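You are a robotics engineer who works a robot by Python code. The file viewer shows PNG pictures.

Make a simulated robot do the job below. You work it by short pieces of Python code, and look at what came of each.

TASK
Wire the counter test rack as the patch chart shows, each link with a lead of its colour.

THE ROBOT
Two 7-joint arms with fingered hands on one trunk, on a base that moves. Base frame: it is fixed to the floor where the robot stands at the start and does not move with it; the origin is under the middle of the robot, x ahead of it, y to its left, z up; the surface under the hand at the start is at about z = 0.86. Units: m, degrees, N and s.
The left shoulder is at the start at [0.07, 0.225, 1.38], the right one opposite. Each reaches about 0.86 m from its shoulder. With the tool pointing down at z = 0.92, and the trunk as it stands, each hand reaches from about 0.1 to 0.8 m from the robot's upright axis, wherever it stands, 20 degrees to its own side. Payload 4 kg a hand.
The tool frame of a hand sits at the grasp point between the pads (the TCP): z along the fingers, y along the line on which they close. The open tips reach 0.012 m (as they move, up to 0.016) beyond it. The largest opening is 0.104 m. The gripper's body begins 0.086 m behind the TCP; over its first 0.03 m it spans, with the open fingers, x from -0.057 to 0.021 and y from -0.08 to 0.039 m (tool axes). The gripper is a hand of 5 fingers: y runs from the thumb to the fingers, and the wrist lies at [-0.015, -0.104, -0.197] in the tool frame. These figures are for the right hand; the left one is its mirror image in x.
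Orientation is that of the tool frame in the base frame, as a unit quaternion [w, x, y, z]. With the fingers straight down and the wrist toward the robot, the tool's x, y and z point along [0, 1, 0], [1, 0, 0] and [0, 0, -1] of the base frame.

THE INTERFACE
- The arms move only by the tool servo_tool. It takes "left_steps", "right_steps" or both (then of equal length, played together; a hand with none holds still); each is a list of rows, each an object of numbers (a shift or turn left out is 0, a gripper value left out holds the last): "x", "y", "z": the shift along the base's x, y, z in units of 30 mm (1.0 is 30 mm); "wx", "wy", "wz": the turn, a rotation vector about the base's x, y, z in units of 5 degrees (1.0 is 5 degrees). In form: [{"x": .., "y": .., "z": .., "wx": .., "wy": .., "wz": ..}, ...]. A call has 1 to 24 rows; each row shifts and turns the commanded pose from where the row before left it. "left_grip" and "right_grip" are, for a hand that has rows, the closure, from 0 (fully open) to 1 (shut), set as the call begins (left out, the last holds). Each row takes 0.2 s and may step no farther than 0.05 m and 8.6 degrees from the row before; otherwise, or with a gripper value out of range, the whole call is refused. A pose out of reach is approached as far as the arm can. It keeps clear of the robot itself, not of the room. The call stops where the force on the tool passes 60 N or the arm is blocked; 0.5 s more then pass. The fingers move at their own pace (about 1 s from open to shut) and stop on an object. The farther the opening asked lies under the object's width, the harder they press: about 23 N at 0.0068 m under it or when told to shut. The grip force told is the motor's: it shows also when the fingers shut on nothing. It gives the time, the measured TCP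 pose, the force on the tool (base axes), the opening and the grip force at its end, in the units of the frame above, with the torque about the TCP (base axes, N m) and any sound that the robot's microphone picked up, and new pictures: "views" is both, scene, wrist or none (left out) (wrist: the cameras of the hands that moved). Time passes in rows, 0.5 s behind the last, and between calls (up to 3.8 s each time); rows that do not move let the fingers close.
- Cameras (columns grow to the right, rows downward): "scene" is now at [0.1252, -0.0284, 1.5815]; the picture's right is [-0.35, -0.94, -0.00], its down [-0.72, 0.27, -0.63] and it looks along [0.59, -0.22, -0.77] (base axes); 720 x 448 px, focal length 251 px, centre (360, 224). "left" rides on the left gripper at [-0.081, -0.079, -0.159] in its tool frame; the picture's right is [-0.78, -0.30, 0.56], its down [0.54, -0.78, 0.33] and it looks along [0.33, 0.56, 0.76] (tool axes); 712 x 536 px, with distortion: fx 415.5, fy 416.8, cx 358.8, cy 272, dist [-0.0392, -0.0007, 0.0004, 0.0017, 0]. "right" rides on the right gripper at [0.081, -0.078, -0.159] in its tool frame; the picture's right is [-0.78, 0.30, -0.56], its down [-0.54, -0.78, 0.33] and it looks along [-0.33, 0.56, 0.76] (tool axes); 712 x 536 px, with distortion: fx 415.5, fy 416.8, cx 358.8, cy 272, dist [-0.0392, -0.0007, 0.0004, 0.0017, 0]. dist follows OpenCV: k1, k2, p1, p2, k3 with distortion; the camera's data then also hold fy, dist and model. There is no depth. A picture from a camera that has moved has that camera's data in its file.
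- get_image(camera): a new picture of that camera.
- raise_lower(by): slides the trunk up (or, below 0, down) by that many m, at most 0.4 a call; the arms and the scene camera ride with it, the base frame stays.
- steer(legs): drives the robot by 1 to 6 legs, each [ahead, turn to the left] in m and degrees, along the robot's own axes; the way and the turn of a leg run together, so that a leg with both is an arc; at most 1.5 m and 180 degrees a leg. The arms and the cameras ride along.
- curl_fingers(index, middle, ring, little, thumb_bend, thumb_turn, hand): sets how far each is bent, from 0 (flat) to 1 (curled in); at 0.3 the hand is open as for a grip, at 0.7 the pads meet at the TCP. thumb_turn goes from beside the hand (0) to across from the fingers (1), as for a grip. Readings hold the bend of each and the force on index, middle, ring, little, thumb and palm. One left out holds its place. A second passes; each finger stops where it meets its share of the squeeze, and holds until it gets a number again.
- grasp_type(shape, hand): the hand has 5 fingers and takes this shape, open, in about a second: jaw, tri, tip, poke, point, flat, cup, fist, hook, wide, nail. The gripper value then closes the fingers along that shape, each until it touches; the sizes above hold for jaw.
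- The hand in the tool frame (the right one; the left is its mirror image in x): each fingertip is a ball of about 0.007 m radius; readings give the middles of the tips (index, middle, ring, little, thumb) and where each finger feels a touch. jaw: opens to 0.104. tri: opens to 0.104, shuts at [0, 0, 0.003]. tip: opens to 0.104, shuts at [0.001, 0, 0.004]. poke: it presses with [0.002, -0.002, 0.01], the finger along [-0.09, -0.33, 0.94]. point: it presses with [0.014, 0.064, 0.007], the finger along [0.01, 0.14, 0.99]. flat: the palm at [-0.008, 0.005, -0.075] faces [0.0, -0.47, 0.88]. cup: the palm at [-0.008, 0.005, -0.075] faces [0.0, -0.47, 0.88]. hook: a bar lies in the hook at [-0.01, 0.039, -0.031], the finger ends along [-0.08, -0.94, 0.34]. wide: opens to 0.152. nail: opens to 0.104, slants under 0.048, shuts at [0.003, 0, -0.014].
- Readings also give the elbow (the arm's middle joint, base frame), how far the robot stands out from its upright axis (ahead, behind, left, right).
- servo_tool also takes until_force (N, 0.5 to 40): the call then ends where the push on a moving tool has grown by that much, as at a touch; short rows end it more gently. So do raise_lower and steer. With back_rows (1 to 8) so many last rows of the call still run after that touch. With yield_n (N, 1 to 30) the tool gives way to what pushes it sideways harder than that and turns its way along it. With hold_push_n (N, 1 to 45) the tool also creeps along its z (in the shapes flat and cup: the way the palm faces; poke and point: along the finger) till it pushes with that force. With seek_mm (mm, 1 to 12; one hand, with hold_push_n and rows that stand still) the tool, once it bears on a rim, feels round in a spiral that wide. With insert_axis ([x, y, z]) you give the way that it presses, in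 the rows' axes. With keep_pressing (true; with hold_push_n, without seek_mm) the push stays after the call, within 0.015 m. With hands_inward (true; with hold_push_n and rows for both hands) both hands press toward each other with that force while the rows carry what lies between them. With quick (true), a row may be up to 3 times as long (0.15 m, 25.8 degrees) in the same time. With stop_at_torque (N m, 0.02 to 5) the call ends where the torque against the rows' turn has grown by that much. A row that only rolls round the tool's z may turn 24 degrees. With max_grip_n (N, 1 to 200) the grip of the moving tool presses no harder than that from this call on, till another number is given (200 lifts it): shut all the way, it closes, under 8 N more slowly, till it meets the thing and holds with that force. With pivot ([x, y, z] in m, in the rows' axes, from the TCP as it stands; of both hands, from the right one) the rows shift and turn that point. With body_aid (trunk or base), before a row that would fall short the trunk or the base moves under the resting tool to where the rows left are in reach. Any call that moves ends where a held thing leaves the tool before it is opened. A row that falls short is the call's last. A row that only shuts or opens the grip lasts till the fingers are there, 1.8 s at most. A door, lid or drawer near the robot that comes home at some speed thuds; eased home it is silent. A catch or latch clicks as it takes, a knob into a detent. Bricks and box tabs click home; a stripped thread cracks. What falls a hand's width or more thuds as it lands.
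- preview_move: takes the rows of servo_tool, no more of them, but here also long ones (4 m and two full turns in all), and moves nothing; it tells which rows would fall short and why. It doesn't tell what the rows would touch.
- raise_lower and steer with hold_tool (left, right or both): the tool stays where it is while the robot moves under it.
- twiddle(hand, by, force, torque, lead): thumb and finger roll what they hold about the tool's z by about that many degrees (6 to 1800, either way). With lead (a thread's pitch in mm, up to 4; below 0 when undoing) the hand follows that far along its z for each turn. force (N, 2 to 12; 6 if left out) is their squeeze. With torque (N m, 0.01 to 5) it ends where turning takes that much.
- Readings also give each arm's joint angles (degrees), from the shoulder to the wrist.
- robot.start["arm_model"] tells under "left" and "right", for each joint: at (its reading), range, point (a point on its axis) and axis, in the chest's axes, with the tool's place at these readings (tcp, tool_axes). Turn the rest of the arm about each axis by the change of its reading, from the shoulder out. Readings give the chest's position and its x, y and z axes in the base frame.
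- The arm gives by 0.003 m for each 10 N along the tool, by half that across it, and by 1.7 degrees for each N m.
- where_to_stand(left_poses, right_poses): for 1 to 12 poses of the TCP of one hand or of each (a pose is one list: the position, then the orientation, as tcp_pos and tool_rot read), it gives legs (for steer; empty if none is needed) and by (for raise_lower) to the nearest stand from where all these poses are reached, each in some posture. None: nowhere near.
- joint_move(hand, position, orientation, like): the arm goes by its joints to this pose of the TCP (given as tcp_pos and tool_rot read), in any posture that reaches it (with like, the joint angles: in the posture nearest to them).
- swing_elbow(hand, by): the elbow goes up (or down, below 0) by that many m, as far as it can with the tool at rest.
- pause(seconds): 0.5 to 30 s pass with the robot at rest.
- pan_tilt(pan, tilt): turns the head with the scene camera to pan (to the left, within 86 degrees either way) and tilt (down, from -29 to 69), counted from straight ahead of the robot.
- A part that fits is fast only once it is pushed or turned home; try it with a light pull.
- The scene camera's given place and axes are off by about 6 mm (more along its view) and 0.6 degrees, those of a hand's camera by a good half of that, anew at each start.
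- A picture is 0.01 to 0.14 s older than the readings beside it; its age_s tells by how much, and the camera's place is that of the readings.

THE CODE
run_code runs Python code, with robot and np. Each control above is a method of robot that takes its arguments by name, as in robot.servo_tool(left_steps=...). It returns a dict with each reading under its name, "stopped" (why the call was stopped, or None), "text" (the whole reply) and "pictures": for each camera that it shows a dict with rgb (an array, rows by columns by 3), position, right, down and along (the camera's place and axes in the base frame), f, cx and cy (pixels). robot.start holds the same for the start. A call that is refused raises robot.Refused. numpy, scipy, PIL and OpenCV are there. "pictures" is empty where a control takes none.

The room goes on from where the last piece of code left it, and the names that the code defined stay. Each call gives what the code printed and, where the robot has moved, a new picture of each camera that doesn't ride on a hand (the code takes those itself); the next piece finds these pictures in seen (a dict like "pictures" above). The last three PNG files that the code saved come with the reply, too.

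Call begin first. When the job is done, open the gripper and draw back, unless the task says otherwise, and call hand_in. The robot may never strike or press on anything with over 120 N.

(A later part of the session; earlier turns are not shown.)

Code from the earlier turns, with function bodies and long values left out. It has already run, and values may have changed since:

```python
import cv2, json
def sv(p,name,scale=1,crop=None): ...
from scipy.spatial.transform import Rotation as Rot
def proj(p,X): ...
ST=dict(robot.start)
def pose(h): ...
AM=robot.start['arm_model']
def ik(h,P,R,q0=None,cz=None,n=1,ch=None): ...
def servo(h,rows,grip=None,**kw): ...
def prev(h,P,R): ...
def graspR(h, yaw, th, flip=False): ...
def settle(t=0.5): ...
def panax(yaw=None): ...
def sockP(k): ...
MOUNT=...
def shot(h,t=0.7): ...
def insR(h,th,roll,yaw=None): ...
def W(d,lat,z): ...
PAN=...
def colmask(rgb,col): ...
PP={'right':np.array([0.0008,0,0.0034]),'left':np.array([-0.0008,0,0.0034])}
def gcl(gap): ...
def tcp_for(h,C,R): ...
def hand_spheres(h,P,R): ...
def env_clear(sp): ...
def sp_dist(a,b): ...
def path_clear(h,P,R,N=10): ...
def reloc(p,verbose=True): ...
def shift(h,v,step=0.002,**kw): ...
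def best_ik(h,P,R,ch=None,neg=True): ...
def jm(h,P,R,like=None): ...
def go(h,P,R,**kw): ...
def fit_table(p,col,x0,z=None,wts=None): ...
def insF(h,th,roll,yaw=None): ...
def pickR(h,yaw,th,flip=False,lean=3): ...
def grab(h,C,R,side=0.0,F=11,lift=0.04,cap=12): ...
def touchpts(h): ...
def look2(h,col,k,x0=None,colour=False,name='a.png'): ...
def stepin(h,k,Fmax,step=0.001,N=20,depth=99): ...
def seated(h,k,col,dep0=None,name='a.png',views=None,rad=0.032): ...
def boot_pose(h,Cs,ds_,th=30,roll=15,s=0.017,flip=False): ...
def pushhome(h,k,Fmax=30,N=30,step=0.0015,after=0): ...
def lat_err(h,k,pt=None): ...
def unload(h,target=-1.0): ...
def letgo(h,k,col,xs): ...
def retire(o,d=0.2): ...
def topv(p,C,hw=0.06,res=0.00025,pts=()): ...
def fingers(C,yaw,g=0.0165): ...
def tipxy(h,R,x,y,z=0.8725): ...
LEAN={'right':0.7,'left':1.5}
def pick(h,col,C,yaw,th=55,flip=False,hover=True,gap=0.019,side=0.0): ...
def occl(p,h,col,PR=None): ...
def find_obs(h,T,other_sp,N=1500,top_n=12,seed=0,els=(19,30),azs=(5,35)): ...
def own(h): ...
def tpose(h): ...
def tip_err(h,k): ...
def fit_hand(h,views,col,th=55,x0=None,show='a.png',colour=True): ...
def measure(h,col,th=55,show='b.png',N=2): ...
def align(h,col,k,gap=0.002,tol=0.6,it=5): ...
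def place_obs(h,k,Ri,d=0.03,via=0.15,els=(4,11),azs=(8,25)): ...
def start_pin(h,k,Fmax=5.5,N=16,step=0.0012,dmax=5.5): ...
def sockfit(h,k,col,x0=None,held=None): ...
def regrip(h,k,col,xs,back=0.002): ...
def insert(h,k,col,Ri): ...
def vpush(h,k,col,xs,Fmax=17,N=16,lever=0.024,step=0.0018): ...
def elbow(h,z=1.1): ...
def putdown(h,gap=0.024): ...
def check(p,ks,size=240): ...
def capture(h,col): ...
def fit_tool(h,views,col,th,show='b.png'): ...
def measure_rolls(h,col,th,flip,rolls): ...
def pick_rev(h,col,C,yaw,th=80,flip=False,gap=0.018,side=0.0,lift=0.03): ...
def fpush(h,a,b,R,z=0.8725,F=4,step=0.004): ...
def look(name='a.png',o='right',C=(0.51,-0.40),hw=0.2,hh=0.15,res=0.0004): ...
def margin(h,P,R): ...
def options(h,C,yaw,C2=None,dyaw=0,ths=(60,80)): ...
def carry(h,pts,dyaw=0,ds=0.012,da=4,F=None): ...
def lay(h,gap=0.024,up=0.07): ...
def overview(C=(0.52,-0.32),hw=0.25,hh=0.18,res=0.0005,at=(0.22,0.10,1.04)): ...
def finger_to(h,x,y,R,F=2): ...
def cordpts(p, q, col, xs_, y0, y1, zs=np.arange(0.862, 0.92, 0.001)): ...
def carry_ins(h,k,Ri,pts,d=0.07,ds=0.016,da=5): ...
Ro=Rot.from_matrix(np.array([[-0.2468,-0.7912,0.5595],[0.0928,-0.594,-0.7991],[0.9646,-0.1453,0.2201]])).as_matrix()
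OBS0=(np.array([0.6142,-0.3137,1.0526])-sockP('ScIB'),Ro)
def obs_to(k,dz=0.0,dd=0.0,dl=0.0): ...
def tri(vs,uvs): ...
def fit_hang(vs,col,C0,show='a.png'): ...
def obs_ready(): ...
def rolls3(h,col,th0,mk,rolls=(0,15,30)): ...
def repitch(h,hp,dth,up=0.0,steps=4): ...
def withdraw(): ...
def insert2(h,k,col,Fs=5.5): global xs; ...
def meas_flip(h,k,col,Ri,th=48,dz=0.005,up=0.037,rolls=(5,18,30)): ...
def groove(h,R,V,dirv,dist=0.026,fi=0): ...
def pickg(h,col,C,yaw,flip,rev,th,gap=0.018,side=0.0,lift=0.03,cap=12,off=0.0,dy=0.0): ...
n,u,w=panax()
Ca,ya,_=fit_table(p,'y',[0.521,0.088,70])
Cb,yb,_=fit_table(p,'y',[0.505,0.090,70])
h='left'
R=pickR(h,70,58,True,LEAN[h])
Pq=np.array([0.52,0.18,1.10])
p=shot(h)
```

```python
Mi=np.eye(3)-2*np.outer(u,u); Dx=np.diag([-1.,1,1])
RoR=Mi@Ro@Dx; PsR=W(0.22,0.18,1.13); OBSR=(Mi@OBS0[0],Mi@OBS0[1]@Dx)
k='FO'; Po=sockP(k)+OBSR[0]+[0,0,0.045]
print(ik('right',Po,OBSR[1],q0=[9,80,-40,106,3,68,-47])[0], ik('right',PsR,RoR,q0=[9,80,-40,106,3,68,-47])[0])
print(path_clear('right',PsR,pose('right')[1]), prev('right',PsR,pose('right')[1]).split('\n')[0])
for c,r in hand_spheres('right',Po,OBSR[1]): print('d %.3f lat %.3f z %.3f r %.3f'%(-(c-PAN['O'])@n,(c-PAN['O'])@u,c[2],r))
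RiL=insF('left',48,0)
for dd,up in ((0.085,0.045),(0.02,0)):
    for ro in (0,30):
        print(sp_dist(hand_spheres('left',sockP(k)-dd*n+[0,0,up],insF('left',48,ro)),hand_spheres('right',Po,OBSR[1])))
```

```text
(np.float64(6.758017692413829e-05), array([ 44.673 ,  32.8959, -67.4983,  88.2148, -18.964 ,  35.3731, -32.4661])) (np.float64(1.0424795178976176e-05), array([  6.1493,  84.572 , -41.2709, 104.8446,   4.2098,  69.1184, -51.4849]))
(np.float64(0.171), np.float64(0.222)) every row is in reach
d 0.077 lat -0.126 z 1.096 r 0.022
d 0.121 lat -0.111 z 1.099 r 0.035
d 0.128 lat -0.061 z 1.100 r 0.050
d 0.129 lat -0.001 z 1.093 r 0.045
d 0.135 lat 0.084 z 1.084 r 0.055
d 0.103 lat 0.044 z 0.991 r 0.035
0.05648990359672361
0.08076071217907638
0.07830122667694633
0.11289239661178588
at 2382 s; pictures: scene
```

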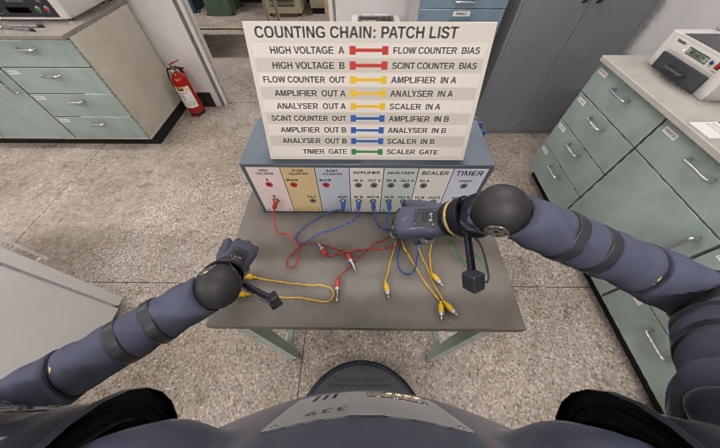

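```python
go('right',PsR,pose('right')[1],quiet=True); jm('right',PsR,RoR,like=[6,84,-41,105,4,69,-51])
Pv=Po+0.10*u-0.04*n+[0,0,0.03]; print(path_clear('right',Pv,OBSR[1])); go('right',Pv,OBSR[1],quiet=True); go('right',Po,OBSR[1])
q_=reloc(shot('right')); im=q_['rgb'].copy()
for X in (sockP(k),sockP(k)-0.085*n+[0,0,0.045],sockP(k)-0.085*n+[0,0,0.008]):
    uv=proj(q_,X); cv2.drawMarker(im,(int(uv[0]),int(uv[1])),(0,255,0),cv2.MARKER_CROSS,12,1)
sv(im,'a.png')
```

```text
right jm None [ 0.4433 -0.4823  1.1291] [8.7, 85.1, -43.9, 105.1, 5.0, 69.2, -51.9]
(np.float64(0.104), np.float64(0.246))
right at [ 0.631  -0.1953  1.0962] err 1.6mm 0.2deg F [0.2, -0.1, -0.1] q [40.0, 30.7, -59.7, 88.1, -30.2, 37.4, -24.2]
right reloc 2 [ 0.4 -0.1  0.8] [ 0.02 -0.02 -0.04] res 0.07
at 2391 s; pictures: scene, a.png
```

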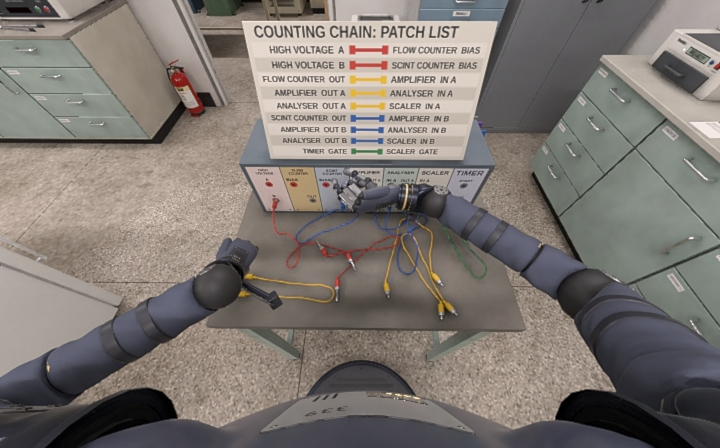

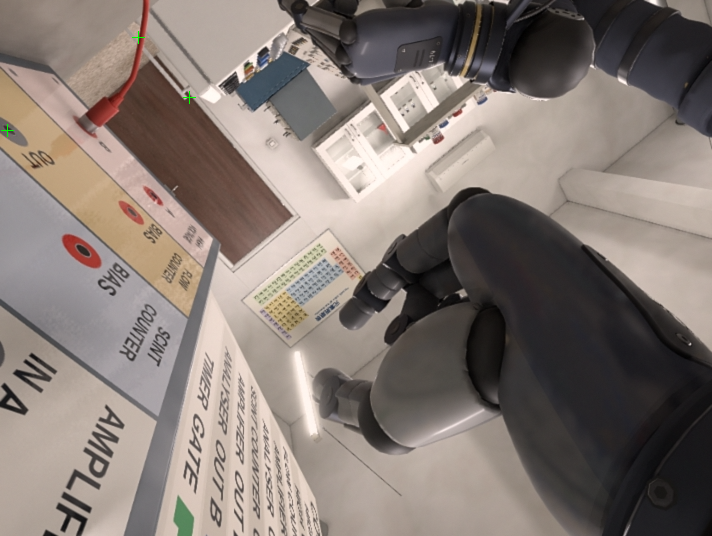

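```python
cam=Po+OBSR[1]@MOUNT['right'][0]
for sgn in (1,-1):
    Rt=Rot.from_rotvec(n*np.radians(16*sgn)).as_matrix()
    if (Rt@OBSR[1][:,2])[2]<OBSR[1][2,2]: break
Ro2=Rt@OBSR[1]; Po2=cam+0.025*u-0.005*n-Ro2@MOUNT['right'][0]
for c,r in hand_spheres('right',Po2,Ro2): print('d %.3f lat %.3f z %.3f r %.3f'%(-(c-PAN['O'])@n,(c-PAN['O'])@u,c[2],r))
for dd,up in ((0.085,0.045),(0.02,0)):
    for ro in (0,30):
        print(sp_dist(hand_spheres('left',sockP(k)-dd*n+[0,0,up],insF('left',48,ro)),hand_spheres('right',Po2,Ro2)))
go('right',Po2,Ro2)
q_=reloc(shot('right')); im=q_['rgb'].copy()
for X in (sockP(k),sockP(k)-0.085*n+[0,0,0.045],sockP(k)-0.085*n+[0,0,0.008]):
    uv=proj(q_,X); cv2.drawMarker(im,(int(uv[0]),int(uv[1])),(0,255,0),cv2.MARKER_CROSS,12,1)
m=(np.clip(colmask(q_['rgb'],'y'),0,1)*255).astype(np.uint8)
sv(np.hstack([im,np.dstack([m]*3)[:,:360]]),'a.png')
pl=shot('left'); m=(np.clip(colmask(pl['rgb'],'y'),0,1)*255).astype(np.uint8); sv(np.hstack([pl['rgb'],np.dstack([m]*3)]),'b.png',0.7)
```

```text
d 0.082 lat -0.122 z 1.049 r 0.022
d 0.126 lat -0.108 z 1.056 r 0.035
d 0.133 lat -0.060 z 1.070 r 0.050
d 0.134 lat -0.000 z 1.080 r 0.045
d 0.140 lat 0.084 z 1.095 r 0.055
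d 0.108 lat 0.071 z 0.995 r 0.035
0.04247715797511404
0.06387183855024309
0.058721437286998086
0.08726102593225588
right at [ 0.6242 -0.1968  1.0516] err 2.9mm 0.2deg F [-0.6, -0.2, -0.1] q [50.0, 35.3, -74.1, 91.5, -40.9, 29.0, -12.5]
right reloc 5 [ 0.4 -0.6 -0.6] [-0.15 -0.02 -0.11] res 0.10
at 2393 s; pictures: scene, a.png, b.png
```

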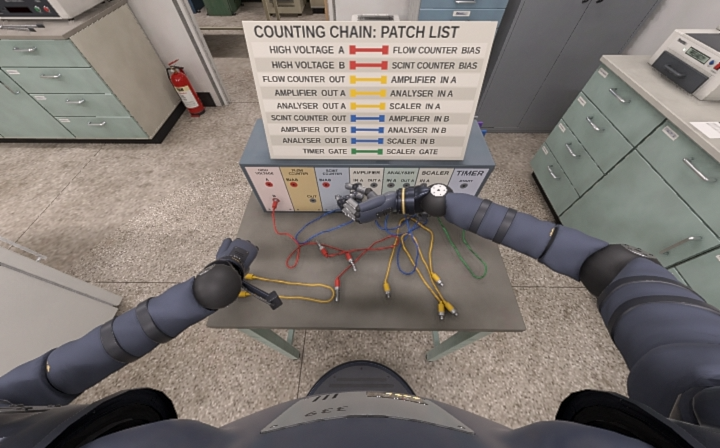

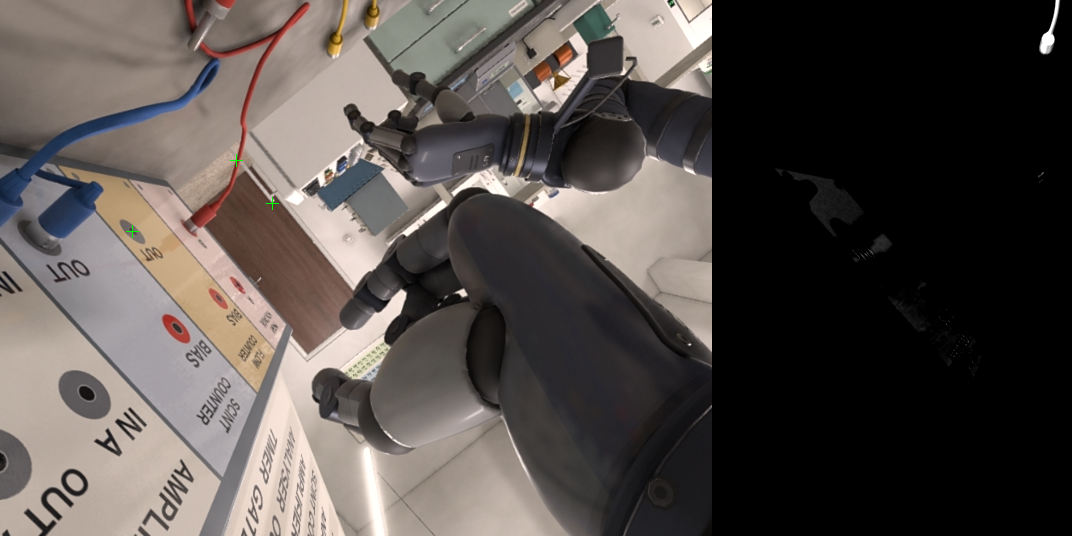

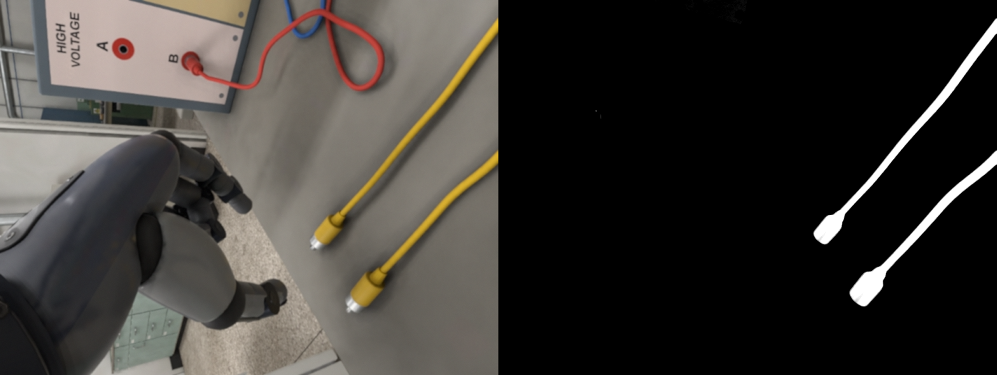

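```python
def colmask(rgb,col):
    a=rgb.astype('f4'); r,g,b=a[...,0],a[...,1],a[...,2]; s=r+g+b+15
    if col=='b': v=(b-r)/s; lo,hi=0.04,0.17
    elif col=='g': v=(g-r)/s; lo,hi=0.01,0.15
    elif col=='r': v=(r-g)/s; lo,hi=0.10,0.28
    elif col=='y': v=(np.minimum(r,g*1.2)-b)/s; lo,hi=0.16,0.29
    return np.clip((v-lo)/(hi-lo),0,1)
def meas_only(h,col,Ri,th=48,up=0.037,rolls=(5,18,30)):
    shift(h,[0,0,up],0.012)
    vs=rolls3(h,col,-50,lambda ro:insF(h,th,ro),rolls); P,R=pose(h); c=P+R@PP[h]; go(h,c-Ri@PP[h]-[0,0,up-0.01],Ri,quiet=True); return vs
h='left'; k='FO'; col='y'; Ri=insF(h,48,0)
C,yaw,_=fit_table(pl,'y',[0.515,0.084,71]); print(C,yaw)
pickg(h,col,C,yaw,True,0,50,gap=0.018,lift=0.035)
print(ST['left_joint angles'])
carry_ins(h,k,Ri,[[0.555,0.03,0.925],[0.595,-0.05,0.94]],d=0.085)
vs=meas_only(h,col,Ri,up=0.03)
```

```text
[0.5142 0.0813 0.8668] 71.51107611979495
clear (np.float64(0.05), np.float64(0.181))
plug [0.5143 0.0818 0.8668] 70.70340959946958
STOP: stopped in row 7 (left hand): the force on the tool changed by as much as was asked; the commanded pose now lies on the row's line, as far along as the tool got
down: off [-1.1 -0.8  1.4] [-0.33, -0.24, 0.97]  [[-0.0033, 0.0177, 0.0117], -, -, -, -]
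press [-1.49, 0.11, 10.05] [0.5141 0.0796 0.872 ]  [[-0.0028, 0.0166, 0.0123], -, -, -, -]
closed 0.0077 5.0  [[-0.0016, 0.0113, 0.0114], -, -, -, [-0.0008, -0.0063, 0.0037]]
left P [0.5146 0.0799 0.9011] gap 0.0056 grip 6.0 F [0.27, 0.37, 0.04] T [0.0, 0.01, 0.0] ff [6.0, 0.1, 0.1, 0.0, 5.9, 0.0] tips [-0.0011, 0.0093, 0.0035] [-0.0012, -0.0139, 0.0039] ['left_touch: [[-0.0004, 0.0058, 0.005], -, -, -, [-0.0016, -0.0081, 0.005]]']
[1.0, 47.2, -44.5, 124.1, -18.8, -83.6, 31.7]
carried [ 0.629 -0.091  0.936] [0.2, -0.1, 0.2]  [[-0.0009, 0.0061, 0.0054], -, -, -, [-0.0019, -0.0064, 0.0043]] [51.0, 54.9, -83.6, 105.5, 47.2, -18.6, -40.1]
held: C [-1.   0.   7.5] e 3.4 theta -52.6 side -1.5 tip [21.2 -0.7 24.5]
 [[-0.0013, 0.0056, 0.0065], -, -, -, [-0.0008, -0.0065, 0.0047]]
at 2424 s; pictures: scene, c.png, b.png
```

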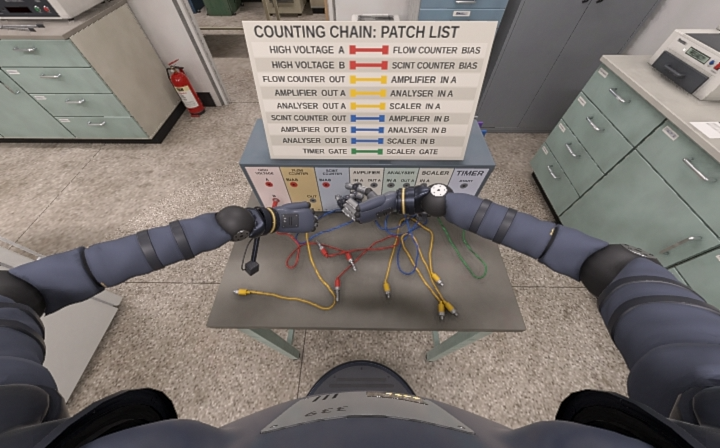

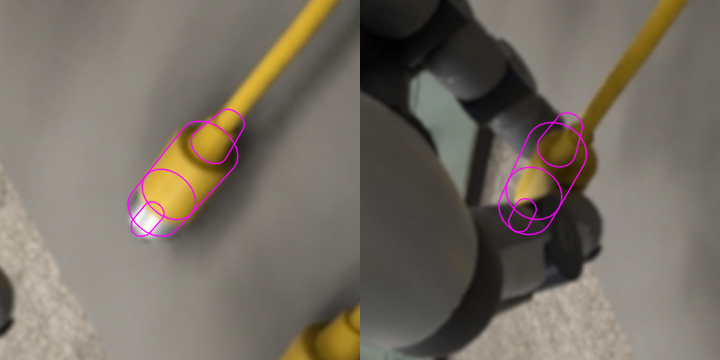

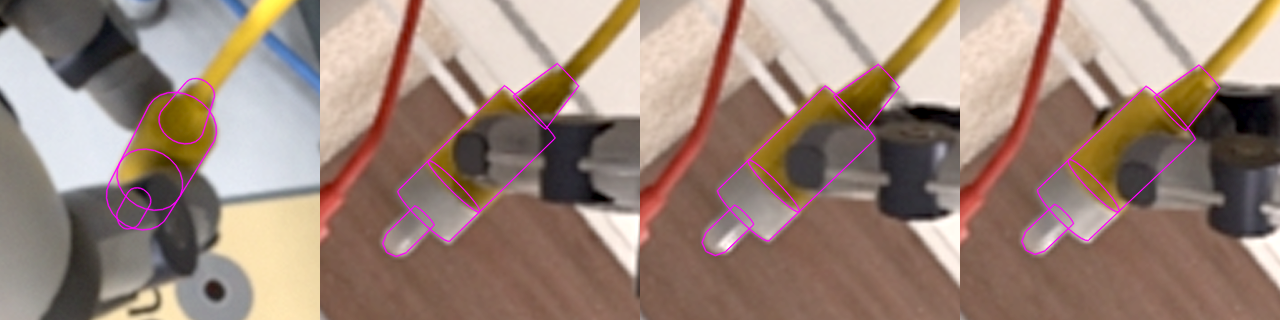

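```python
insert(h,k,col,Ri)
```

```text
aligned after 1 [-2.6 -0.2  0.5] [0.2 0.1]
start: -1.5:0.2 -0.4:-0.1 0.5:-0.0 1.7:0.8 2.4:2.3 3.0:2.7 4.4:4.3 4.3:4.3 5.7:5.5 5.6:6.3 [-0.3  0.1]  [[-0.0018, 0.0054, 0.005], -, -, -, [-0.0024, -0.0071, 0.0039]]
free: gap 6.0 right 4.0 up 4.5
regripped [ 0.5 -0.9  0.3] 22.9  [[-0.0009, 0.0063, 0.003], -, -, -, [0.0003, -0.0074, 0.0021]]
push: 5.4(4.1,5.5)-0.5N 5.5(3.3,2.8)0.8N 5.5(-0.6,0.2)0.8N 5.3(-0.6,0.6)2.5N 5.3(-2.4,0.4)4.1N 5.4(-2.4,-0.2)6.5N 4.7(0.6,-0.3)7.7N 3.7(2.5,1.8)10.1N 3.3(1.9,2.7)12.0N 3.8(-4.1,-1.1)12.4N 3.7(-0.4,-0.5)11.7N heard: snap 0.3(1.9,-0.3)9.0N 4.5(2.3,-1.4)12.7N 4.8(1.0,-1.5)14.5N
FO final gap 0.6 right -0.7 up -0.1
at 2473 s; pictures: scene, a.png, c.png, b.png
```

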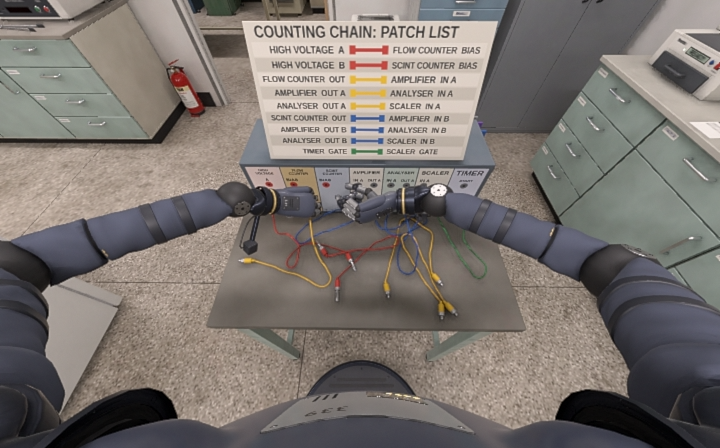

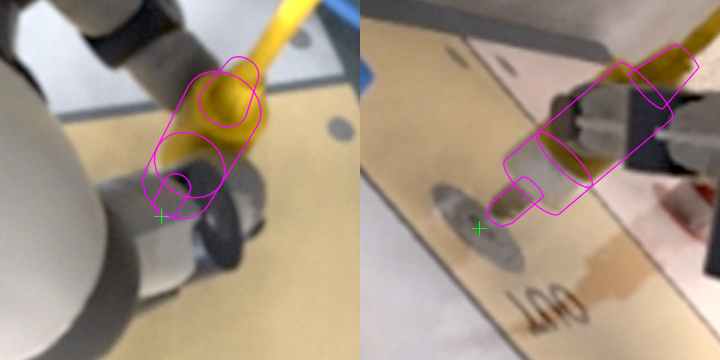

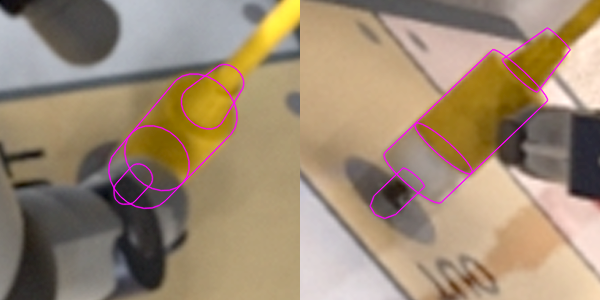

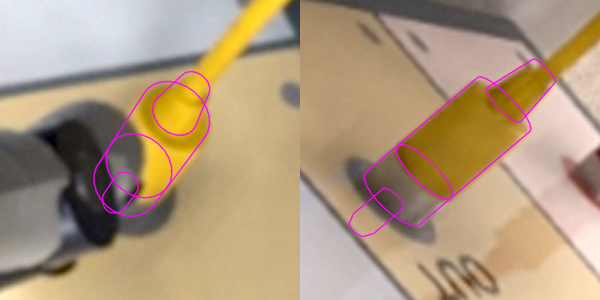

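```python
def withdrawL(dl=0.15):
    retire('right',dl); P,R=pose('left'); go('left',P-0.04*n+[0,0,0.06],R,quiet=True)
withdrawL(0.2)
R=graspR('left',5,72,True); go('left',W(0.21,-0.17,1.05),R,quiet=True); print(ST['left_joint angles'],ST['right_joint angles'])
p=look('a.png','left',C=(0.55,-0.13),hw=0.24,hh=0.17,res=0.0005); sv(p['rgb'],'b.png')
```

```text
[60.6, 53.6, -75.6, 133.1, 54.5, -56.8, -3.0] [40.6, 65.0, -59.5, 102.2, -27.1, 48.4, -21.1]
at 2478 s; pictures: scene, a.png, b.png
```

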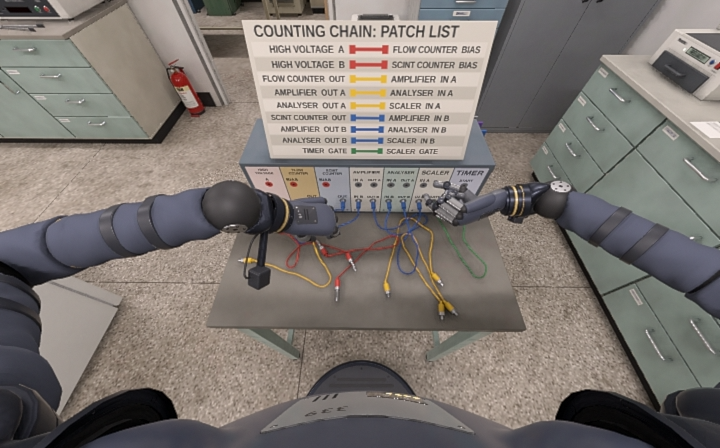

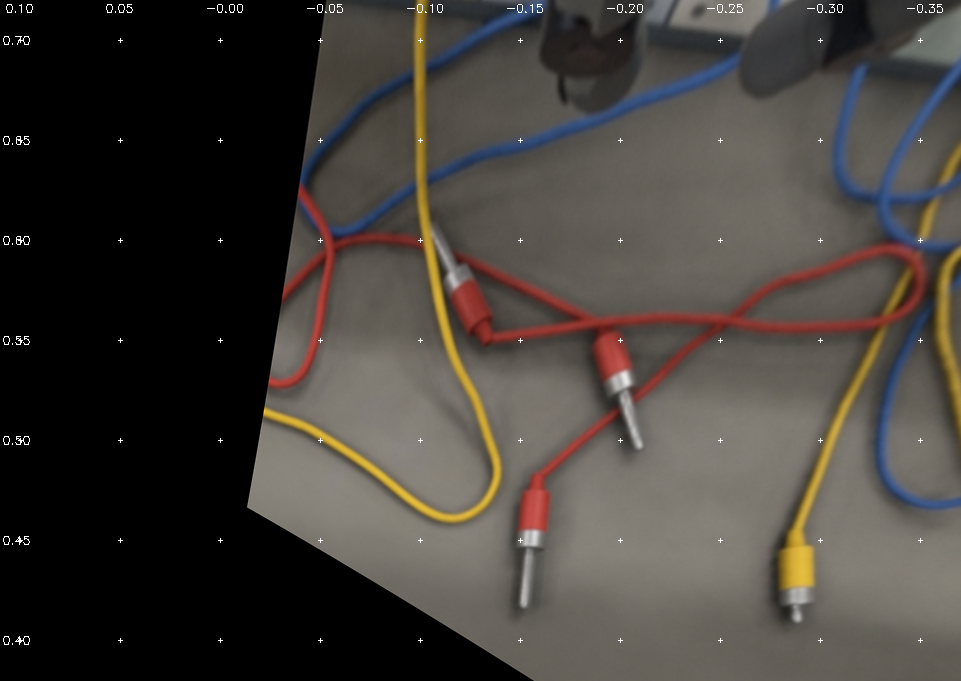

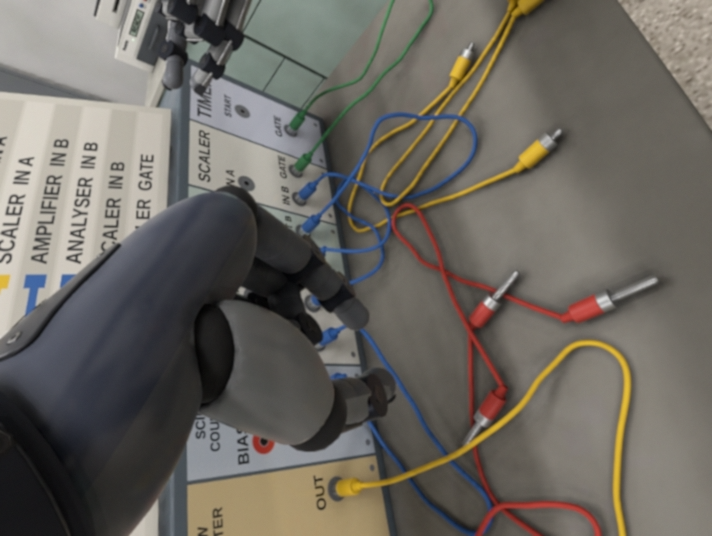

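```python
h='left'; R=pickR(h,5,65,True,LEAN[h])
finger_to(h,0.523,-0.151,R)
shift(h,[0,0,0.001],0.001); r=shift(h,[-0.004,0.085,0],0.005,until_force=5); settle(); print(pose(h)[0],ST[h+'_mean force'])
shift(h,[0,-0.012,0.004],0.004); shift(h,[0,0,0.05],0.01)
go('left',W(0.21,-0.19,1.02),graspR('left',5,72,True),grip=gcl(0.018),max_grip_n=200,quiet=True)
p=look('a.png','left',C=(0.55,-0.10),hw=0.18,hh=0.13,res=0.0004); sv(p['rgb'],'b.png')
```

```text
STOP: stopped in row 10 (left hand): the force on the tool changed by as much as was asked; the commanded pose now lies on the row's line, as far along as the tool got
finger [ 0.52   -0.152   0.8727] [0.51, -0.33, 0.59]
[ 0.5165 -0.0663  0.8746] [0.22, 0.05, 0.36]
at 2496 s; pictures: scene, a.png, b.png
```

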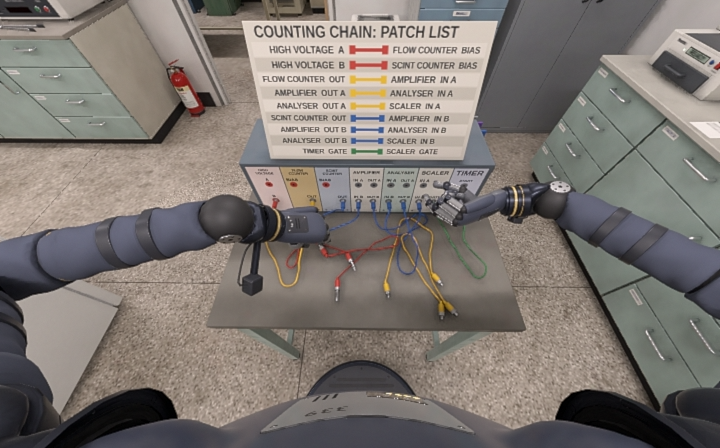

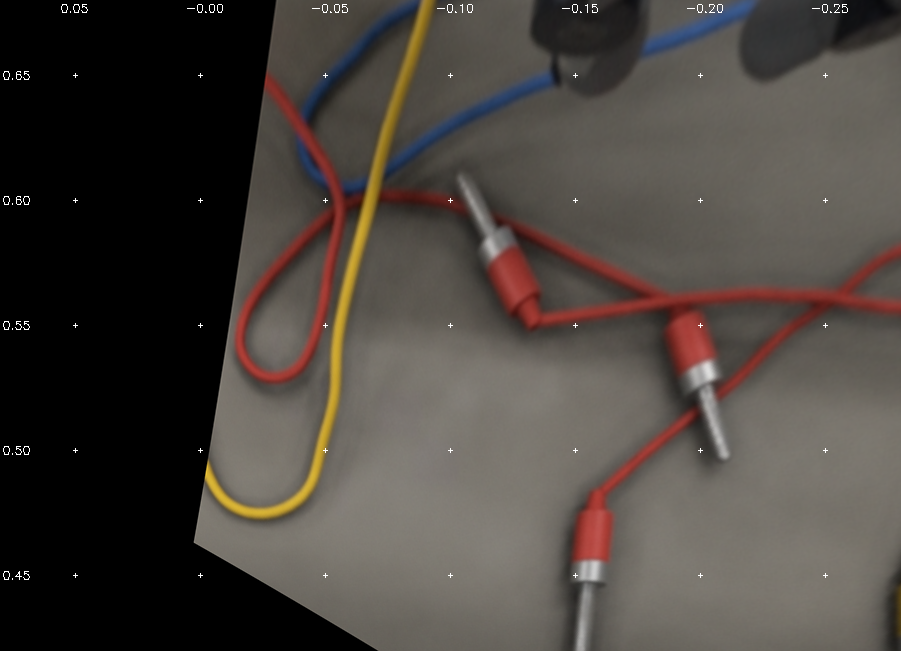

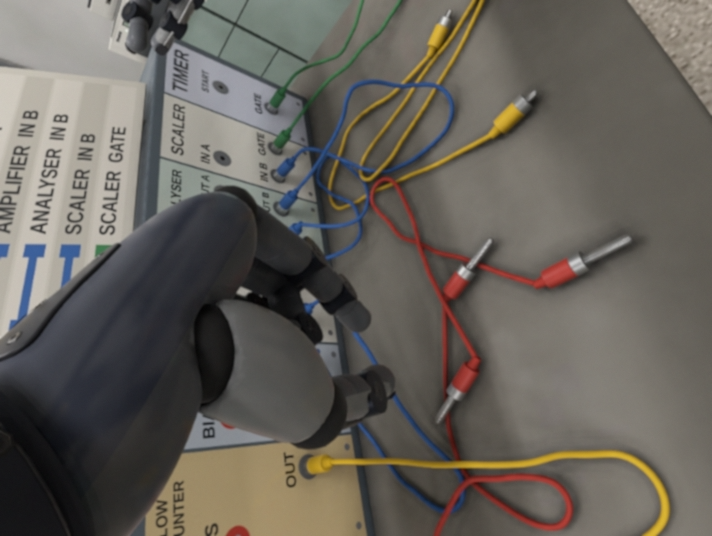

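```python
TS_=sgn
def obsR_pose(k,dz=0.01,tilt=6,dl=0.015,dd=0.005):
    n,u,w=panax(); cam=sockP(k)+OBSR[0]+OBSR[1]@MOUNT['right'][0]+[0,0,dz]+dl*u-dd*n
    R=Rot.from_rotvec(n*np.radians(tilt*TS_)).as_matrix()@OBSR[1]; return cam-R@MOUNT['right'][0],R
def obsR_to(k,**kw):
    n,u,w=panax(); P,R=obsR_pose(k,**kw); Pv=P+0.08*u-0.03*n+[0,0,0.02]
    pc=path_clear('right',Pv,R); print('obs clear',pc)
    if min(pc)<0.02: raise RuntimeError('too close')
    go('right',Pv,R,quiet=True); pc=path_clear('right',P,R)
    if min(pc)<0.02: raise RuntimeError('too close %s'%(pc,))
    go('right',P,R,quiet=True); print('obs q',ST['right_joint angles'])
k='HVA'; Po,Rr=obsR_pose(k); print(ik('right',Po,Rr,q0=ST['right_joint angles'])[0], env_clear(hand_spheres('right',Po,Rr)))
C,yaw,_=fit_table(p,'r',[0.570,-0.124,27]); print(C,yaw)
Rp=pickR('left',yaw,50,True,LEAN['left'])
for z in (0,0.06): print('pick vs obs',sp_dist(hand_spheres('left',tcp_for('left',C,Rp)+[0,0,z],Rp),hand_spheres('right',Po,Rr)))
for X in ([0.56,-0.09,0.92],[0.575,-0.03,0.96],W(0.10,-0.346,1.003),W(0.10,-0.346,1.04)):
    print(sp_dist(hand_spheres('left',np.array(X),insF('left',48,10)),hand_spheres('right',Po,Rr)))
```

```text
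(np.float64(4.9999925741171024e-05), array([ 52.9563,  20.5987, -74.3519,  87.28  , -34.5113,  21.2452, -15.2175])) 0.06665759972610369
[ 0.5661 -0.1254  0.8668] 26.783531948554664
pick vs obs 0.07765416178499833
pick vs obs 0.027387358303242876
0.06274098168322688
0.05532189625151655
0.06409834525546146
0.049179772905996205
at 2496 s; pictures: none, as the robot has not moved
```

```python
h='left'; k='HVA'; col='r'; Ri=insF(h,48,0)
go(h,[0.54,-0.10,0.96],pickR(h,yaw,55,True,LEAN[h]),quiet=True)
Pw,Rw=obsR_pose(k,dl=0.15,dd=0.02,dz=0.02); print(path_clear('right',Pw,Rw)); go('right',Pw,Rw,quiet=True); print(ST['right_joint angles'])
pickg(h,col,C,yaw,True,0,50,gap=0.018,lift=0.04,off=-0.001)
print(ST['left_joint angles'])
carry_ins(h,k,Ri,[[0.56,-0.08,0.935],[0.585,-0.01,0.975]],d=0.10)
obsR_to(k)
vs=meas_only(h,col,Ri,up=0.015)
```

```text
(np.float64(0.084), np.float64(0.076))
[45.8, 40.6, -64.7, 100.2, -34.1, 31.2, -14.2]
clear (np.float64(0.05), np.float64(0.07))
plug [ 0.5647 -0.1247  0.8668] 27.01586861755837
STOP: stopped in row 7 (left hand): the force on the tool changed by as much as was asked; the commanded pose now lies on the row's line, as far along as the tool got
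down: off [ 0.2 -0.2  2.4] [-0.1, -0.1, 0.39]  [[-0.0029, 0.018, 0.0121], -, -, -, -]
press [0.14, 2.38, 12.16] [ 0.5627 -0.1268  0.8716]  [[-0.0034, 0.0168, 0.012], -, -, -, [-0.0036, -0.0201, 0.0118]]
closed 0.0067 5.3  [[-0.0026, 0.0135, 0.0099], -, -, -, [-0.0013, -0.0052, 0.0036]]
left P [ 0.5624 -0.1251  0.9048] gap 0.0053 grip 5.4 F [-0.03, -0.1, -0.01] T [0.0, -0.02, -0.01] ff [6.1, 0.1, 0.0, 0.0, 6.1, 0.1] tips [-0.0015, 0.0108, 0.0054] [-0.0001, -0.0131, 0.0031] ['left_touch: [[-0.0009, 0.0055, 0.0049], -, -, -, [-0.001, -0.0072, 0.0038]]']
[37.3, 39.7, -81.2, 115.8, -6.5, -64.0, 20.3]
carried [0.631 0.023 1.004] [-0.1, 0.7, 0.2]  [[-0.0009, 0.0055, 0.0047], -, -, -, [-0.0006, -0.0065, 0.004]] [110.4, 64.5, -147.8, 110.1, 28.9, 5.6, -4.5]
obs clear (np.float64(0.086), np.float64(0.135))
obs q [51.0, 19.6, -71.5, 86.5, -39.4, 23.0, -12.1]
held: C [-2.1  0.1  6.7] e 3.3 theta -50.0 side -2.4 tip [34.7 -1.9 37.5]
 [[-0.0004, 0.0057, 0.0055], -, -, -, [-0.0011, -0.0064, 0.0043]]
at 2532 s; pictures: scene, c.png, b.png
```

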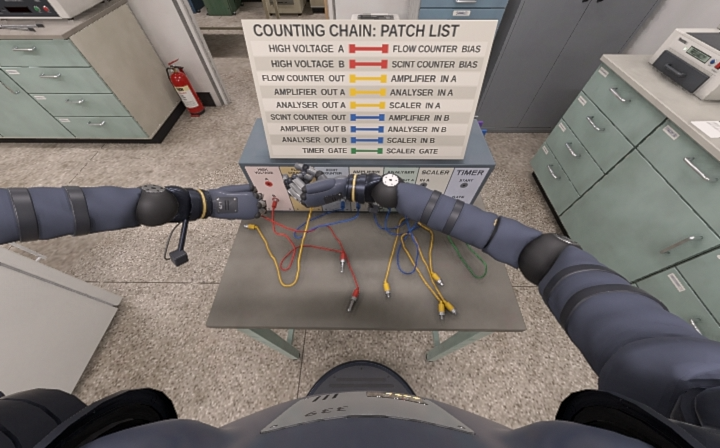

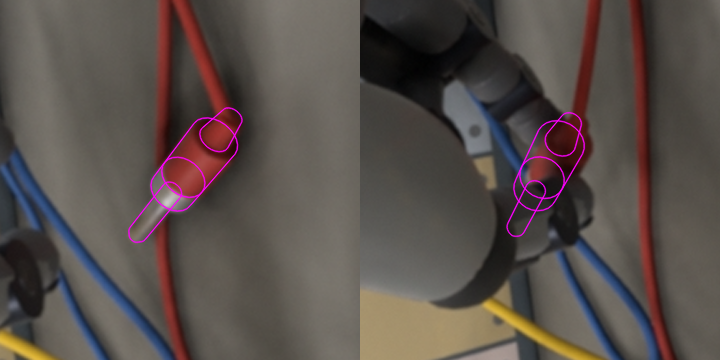

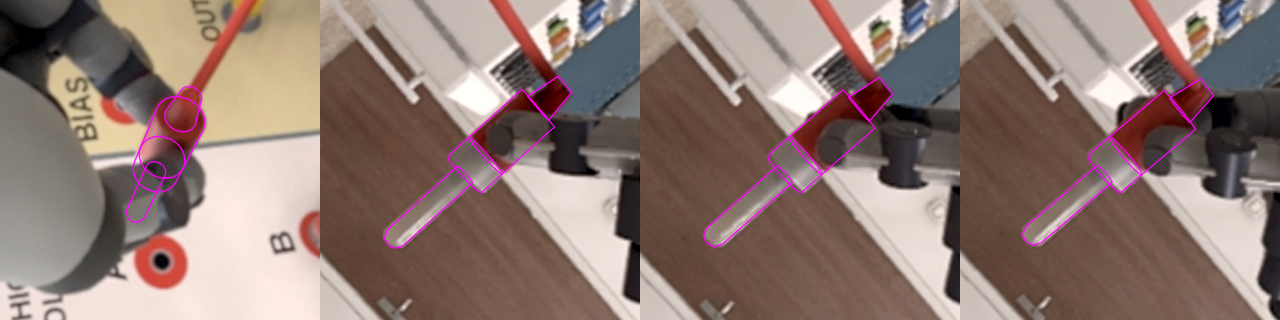

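```python
t=prev(h,sockP(k)-0.02*n,Ri); print(t.split('\n')[0],ST['left_joint angles'],AM['left']['range'])
if 'every row' in t: insert(h,k,col,Ri)
```

```text
every row is in reach [110.9, 66.1, -145.8, 111.0, -1.8, 5.2, 26.2] [[-66.0, 170.0], [-23.0, 147.0], [-147.0, 147.0], [2.0, 144.0], [-164.0, 164.0], [-115.0, 115.0], [-172.0, 172.0]]
aligned after 1 [-2.8 -0.2 -0.5] [-0.1  0.1]
start: -0.3:0.1 1.4:0.2 4.0:-0.0 4.7:-0.2 7.4:-0.2 8.8:0.3 10.4:0.9 12.4:2.1 13.2:4.0 13.1:6.4 [-0.3 -0.4]  [[-0.0009, 0.0061, 0.0051], -, -, -, [-0.0024, -0.007, 0.0053]]
free: gap 18.5 right -1.0 up 1.9
regripped [ 0.3 -0.9  0.2] 23.4  [[-0.0007, 0.0063, 0.0036], -, -, -, [-0.0001, -0.0069, 0.0018]]
push: 18.6(-1.5,0.7)-0.3N 18.4(-1.7,0.6)2.3N 17.5(0.3,1.4)4.4N 16.4(-0.8,0.5)4.3N 12.8(-0.2,1.2)4.6N 12.5(-0.2,-1.3)4.8N 11.9(-0.9,-0.2)6.6N 11.3(0.8,-0.7)8.0N 9.8(0.9,-0.5)8.9N 9.9(-0.1,1.8)11.0N 6.8(-0.7,0.1)10.0N 6.1(0.8,-1.0)9.3N 3.5(-0.3,-0.7)8.9N 3.9(0.6,-1.2)8.8N heard: snap 2.3(0.5,-0.4)10.0N 6.2(-0.9,1.3)12.5N 5.8(0.1,-1.0)14.2N
HVA final gap 1.2 right -0.9 up -2.1
at 2582 s; pictures: scene, a.png, c.png, b.png
```

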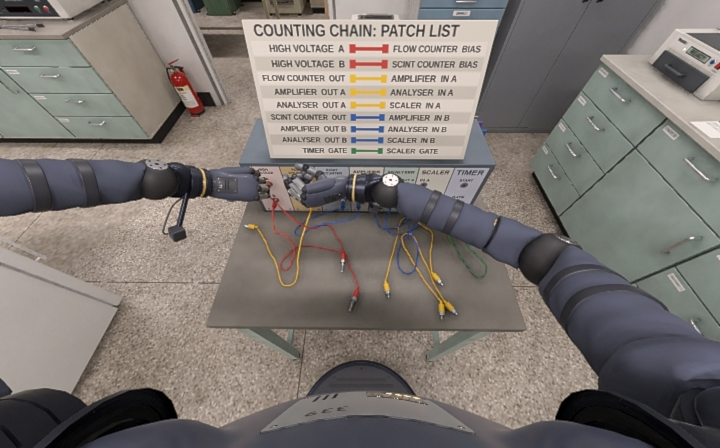

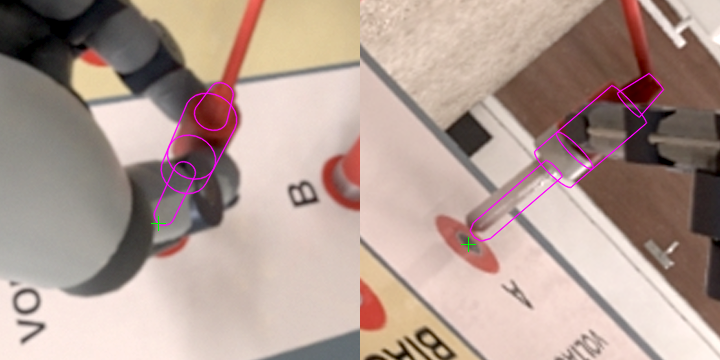

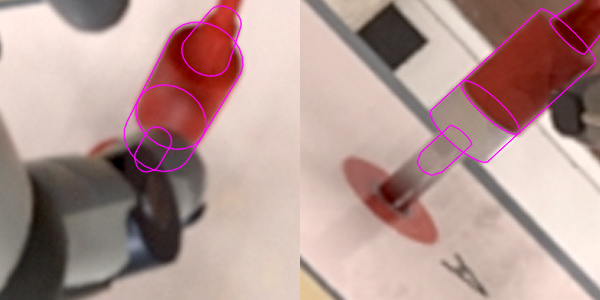

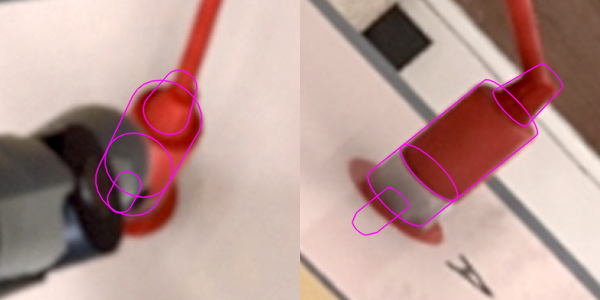

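```python
withdrawL(0.25)
R=graspR('left',5,72,True); Pq=W(0.21,-0.24,1.08); go('left',Pq,R,quiet=True); print(ST['left_joint angles'],best_ik('left',Pq,R))
jm('left',Pq,R,like=[35,55,-55,130,45,-70,-10])
go('left',W(0.25,-0.20,1.04),R,quiet=True)
p=look('a.png','left',C=(0.52,-0.14),hw=0.24,hh=0.18,res=0.0005); sv(p['rgb'],'b.png'); print(ST['left_joint angles'],ST['right_joint angles'])
```

```text
[113.6, 64.8, -128.2, 134.5, -108.5, 31.7, 172.1] (np.float64(9.730650179925021), array([ 26.0334,  50.7387, -26.2825, 134.2693,  66.3271, -76.7212, -27.4757]))
left jm None [ 0.5096 -0.067   1.0793] [32.7, 58.1, -36.3, 134.8, 67.8, -68.4, -23.9]
[27.2, 52.8, -42.8, 140.2, 53.2, -69.1, -16.2] [40.1, 57.9, -54.5, 106.9, -24.8, 42.2, -16.8]
at 2594 s; pictures: scene, a.png, b.png
```

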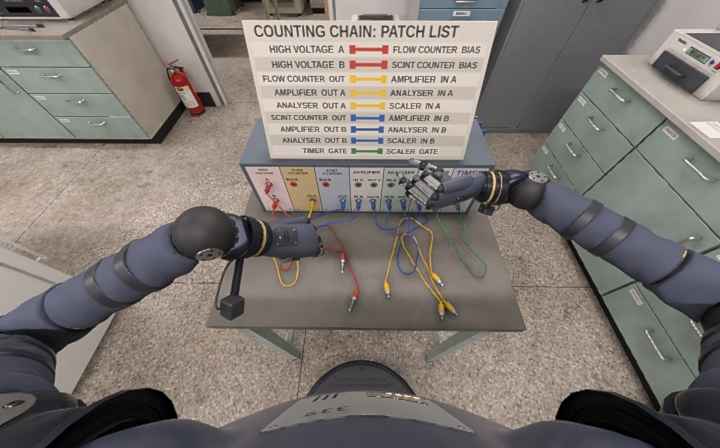

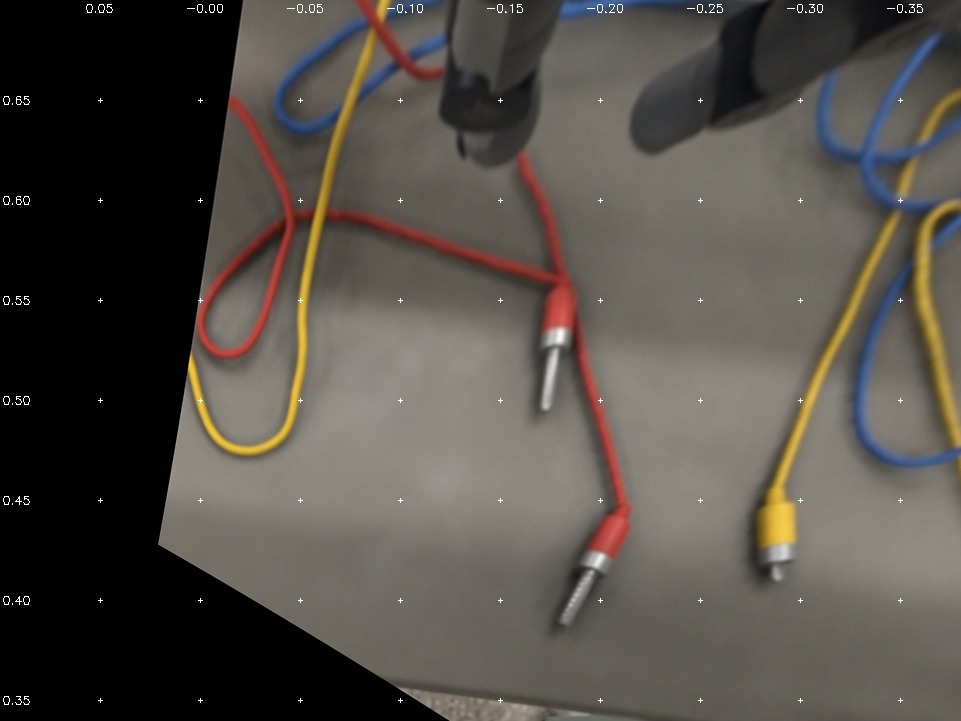

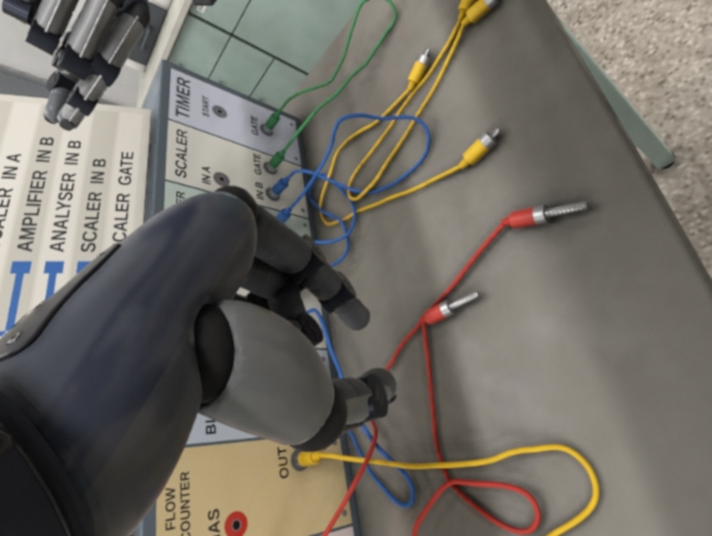

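```python
C2l,y2l,_=fit_table(p,'r',[0.431,-0.202,152]); C1a,y1a,_=fit_table(p,'r',[0.546,-0.179,172]); print(C2l,y2l,C1a,y1a)
go('left',[0.59,0.09,0.99],graspR('left',60,66,True),quiet=True)
p=look('a.png','left',C=(0.57,0.04),hw=0.16,hh=0.15,res=0.0005); sv(p['rgb'],'b.png'); print(ST['left_joint angles'])
```

```text
[ 0.4302 -0.2029  0.8668] 152.60518932971803 [ 0.542  -0.1787  0.8668] 171.55707891717813
[9.4, 60.6, -27.1, 125.3, 23.0, -66.8, 18.8]
at 2597 s; pictures: scene, a.png, b.png
```

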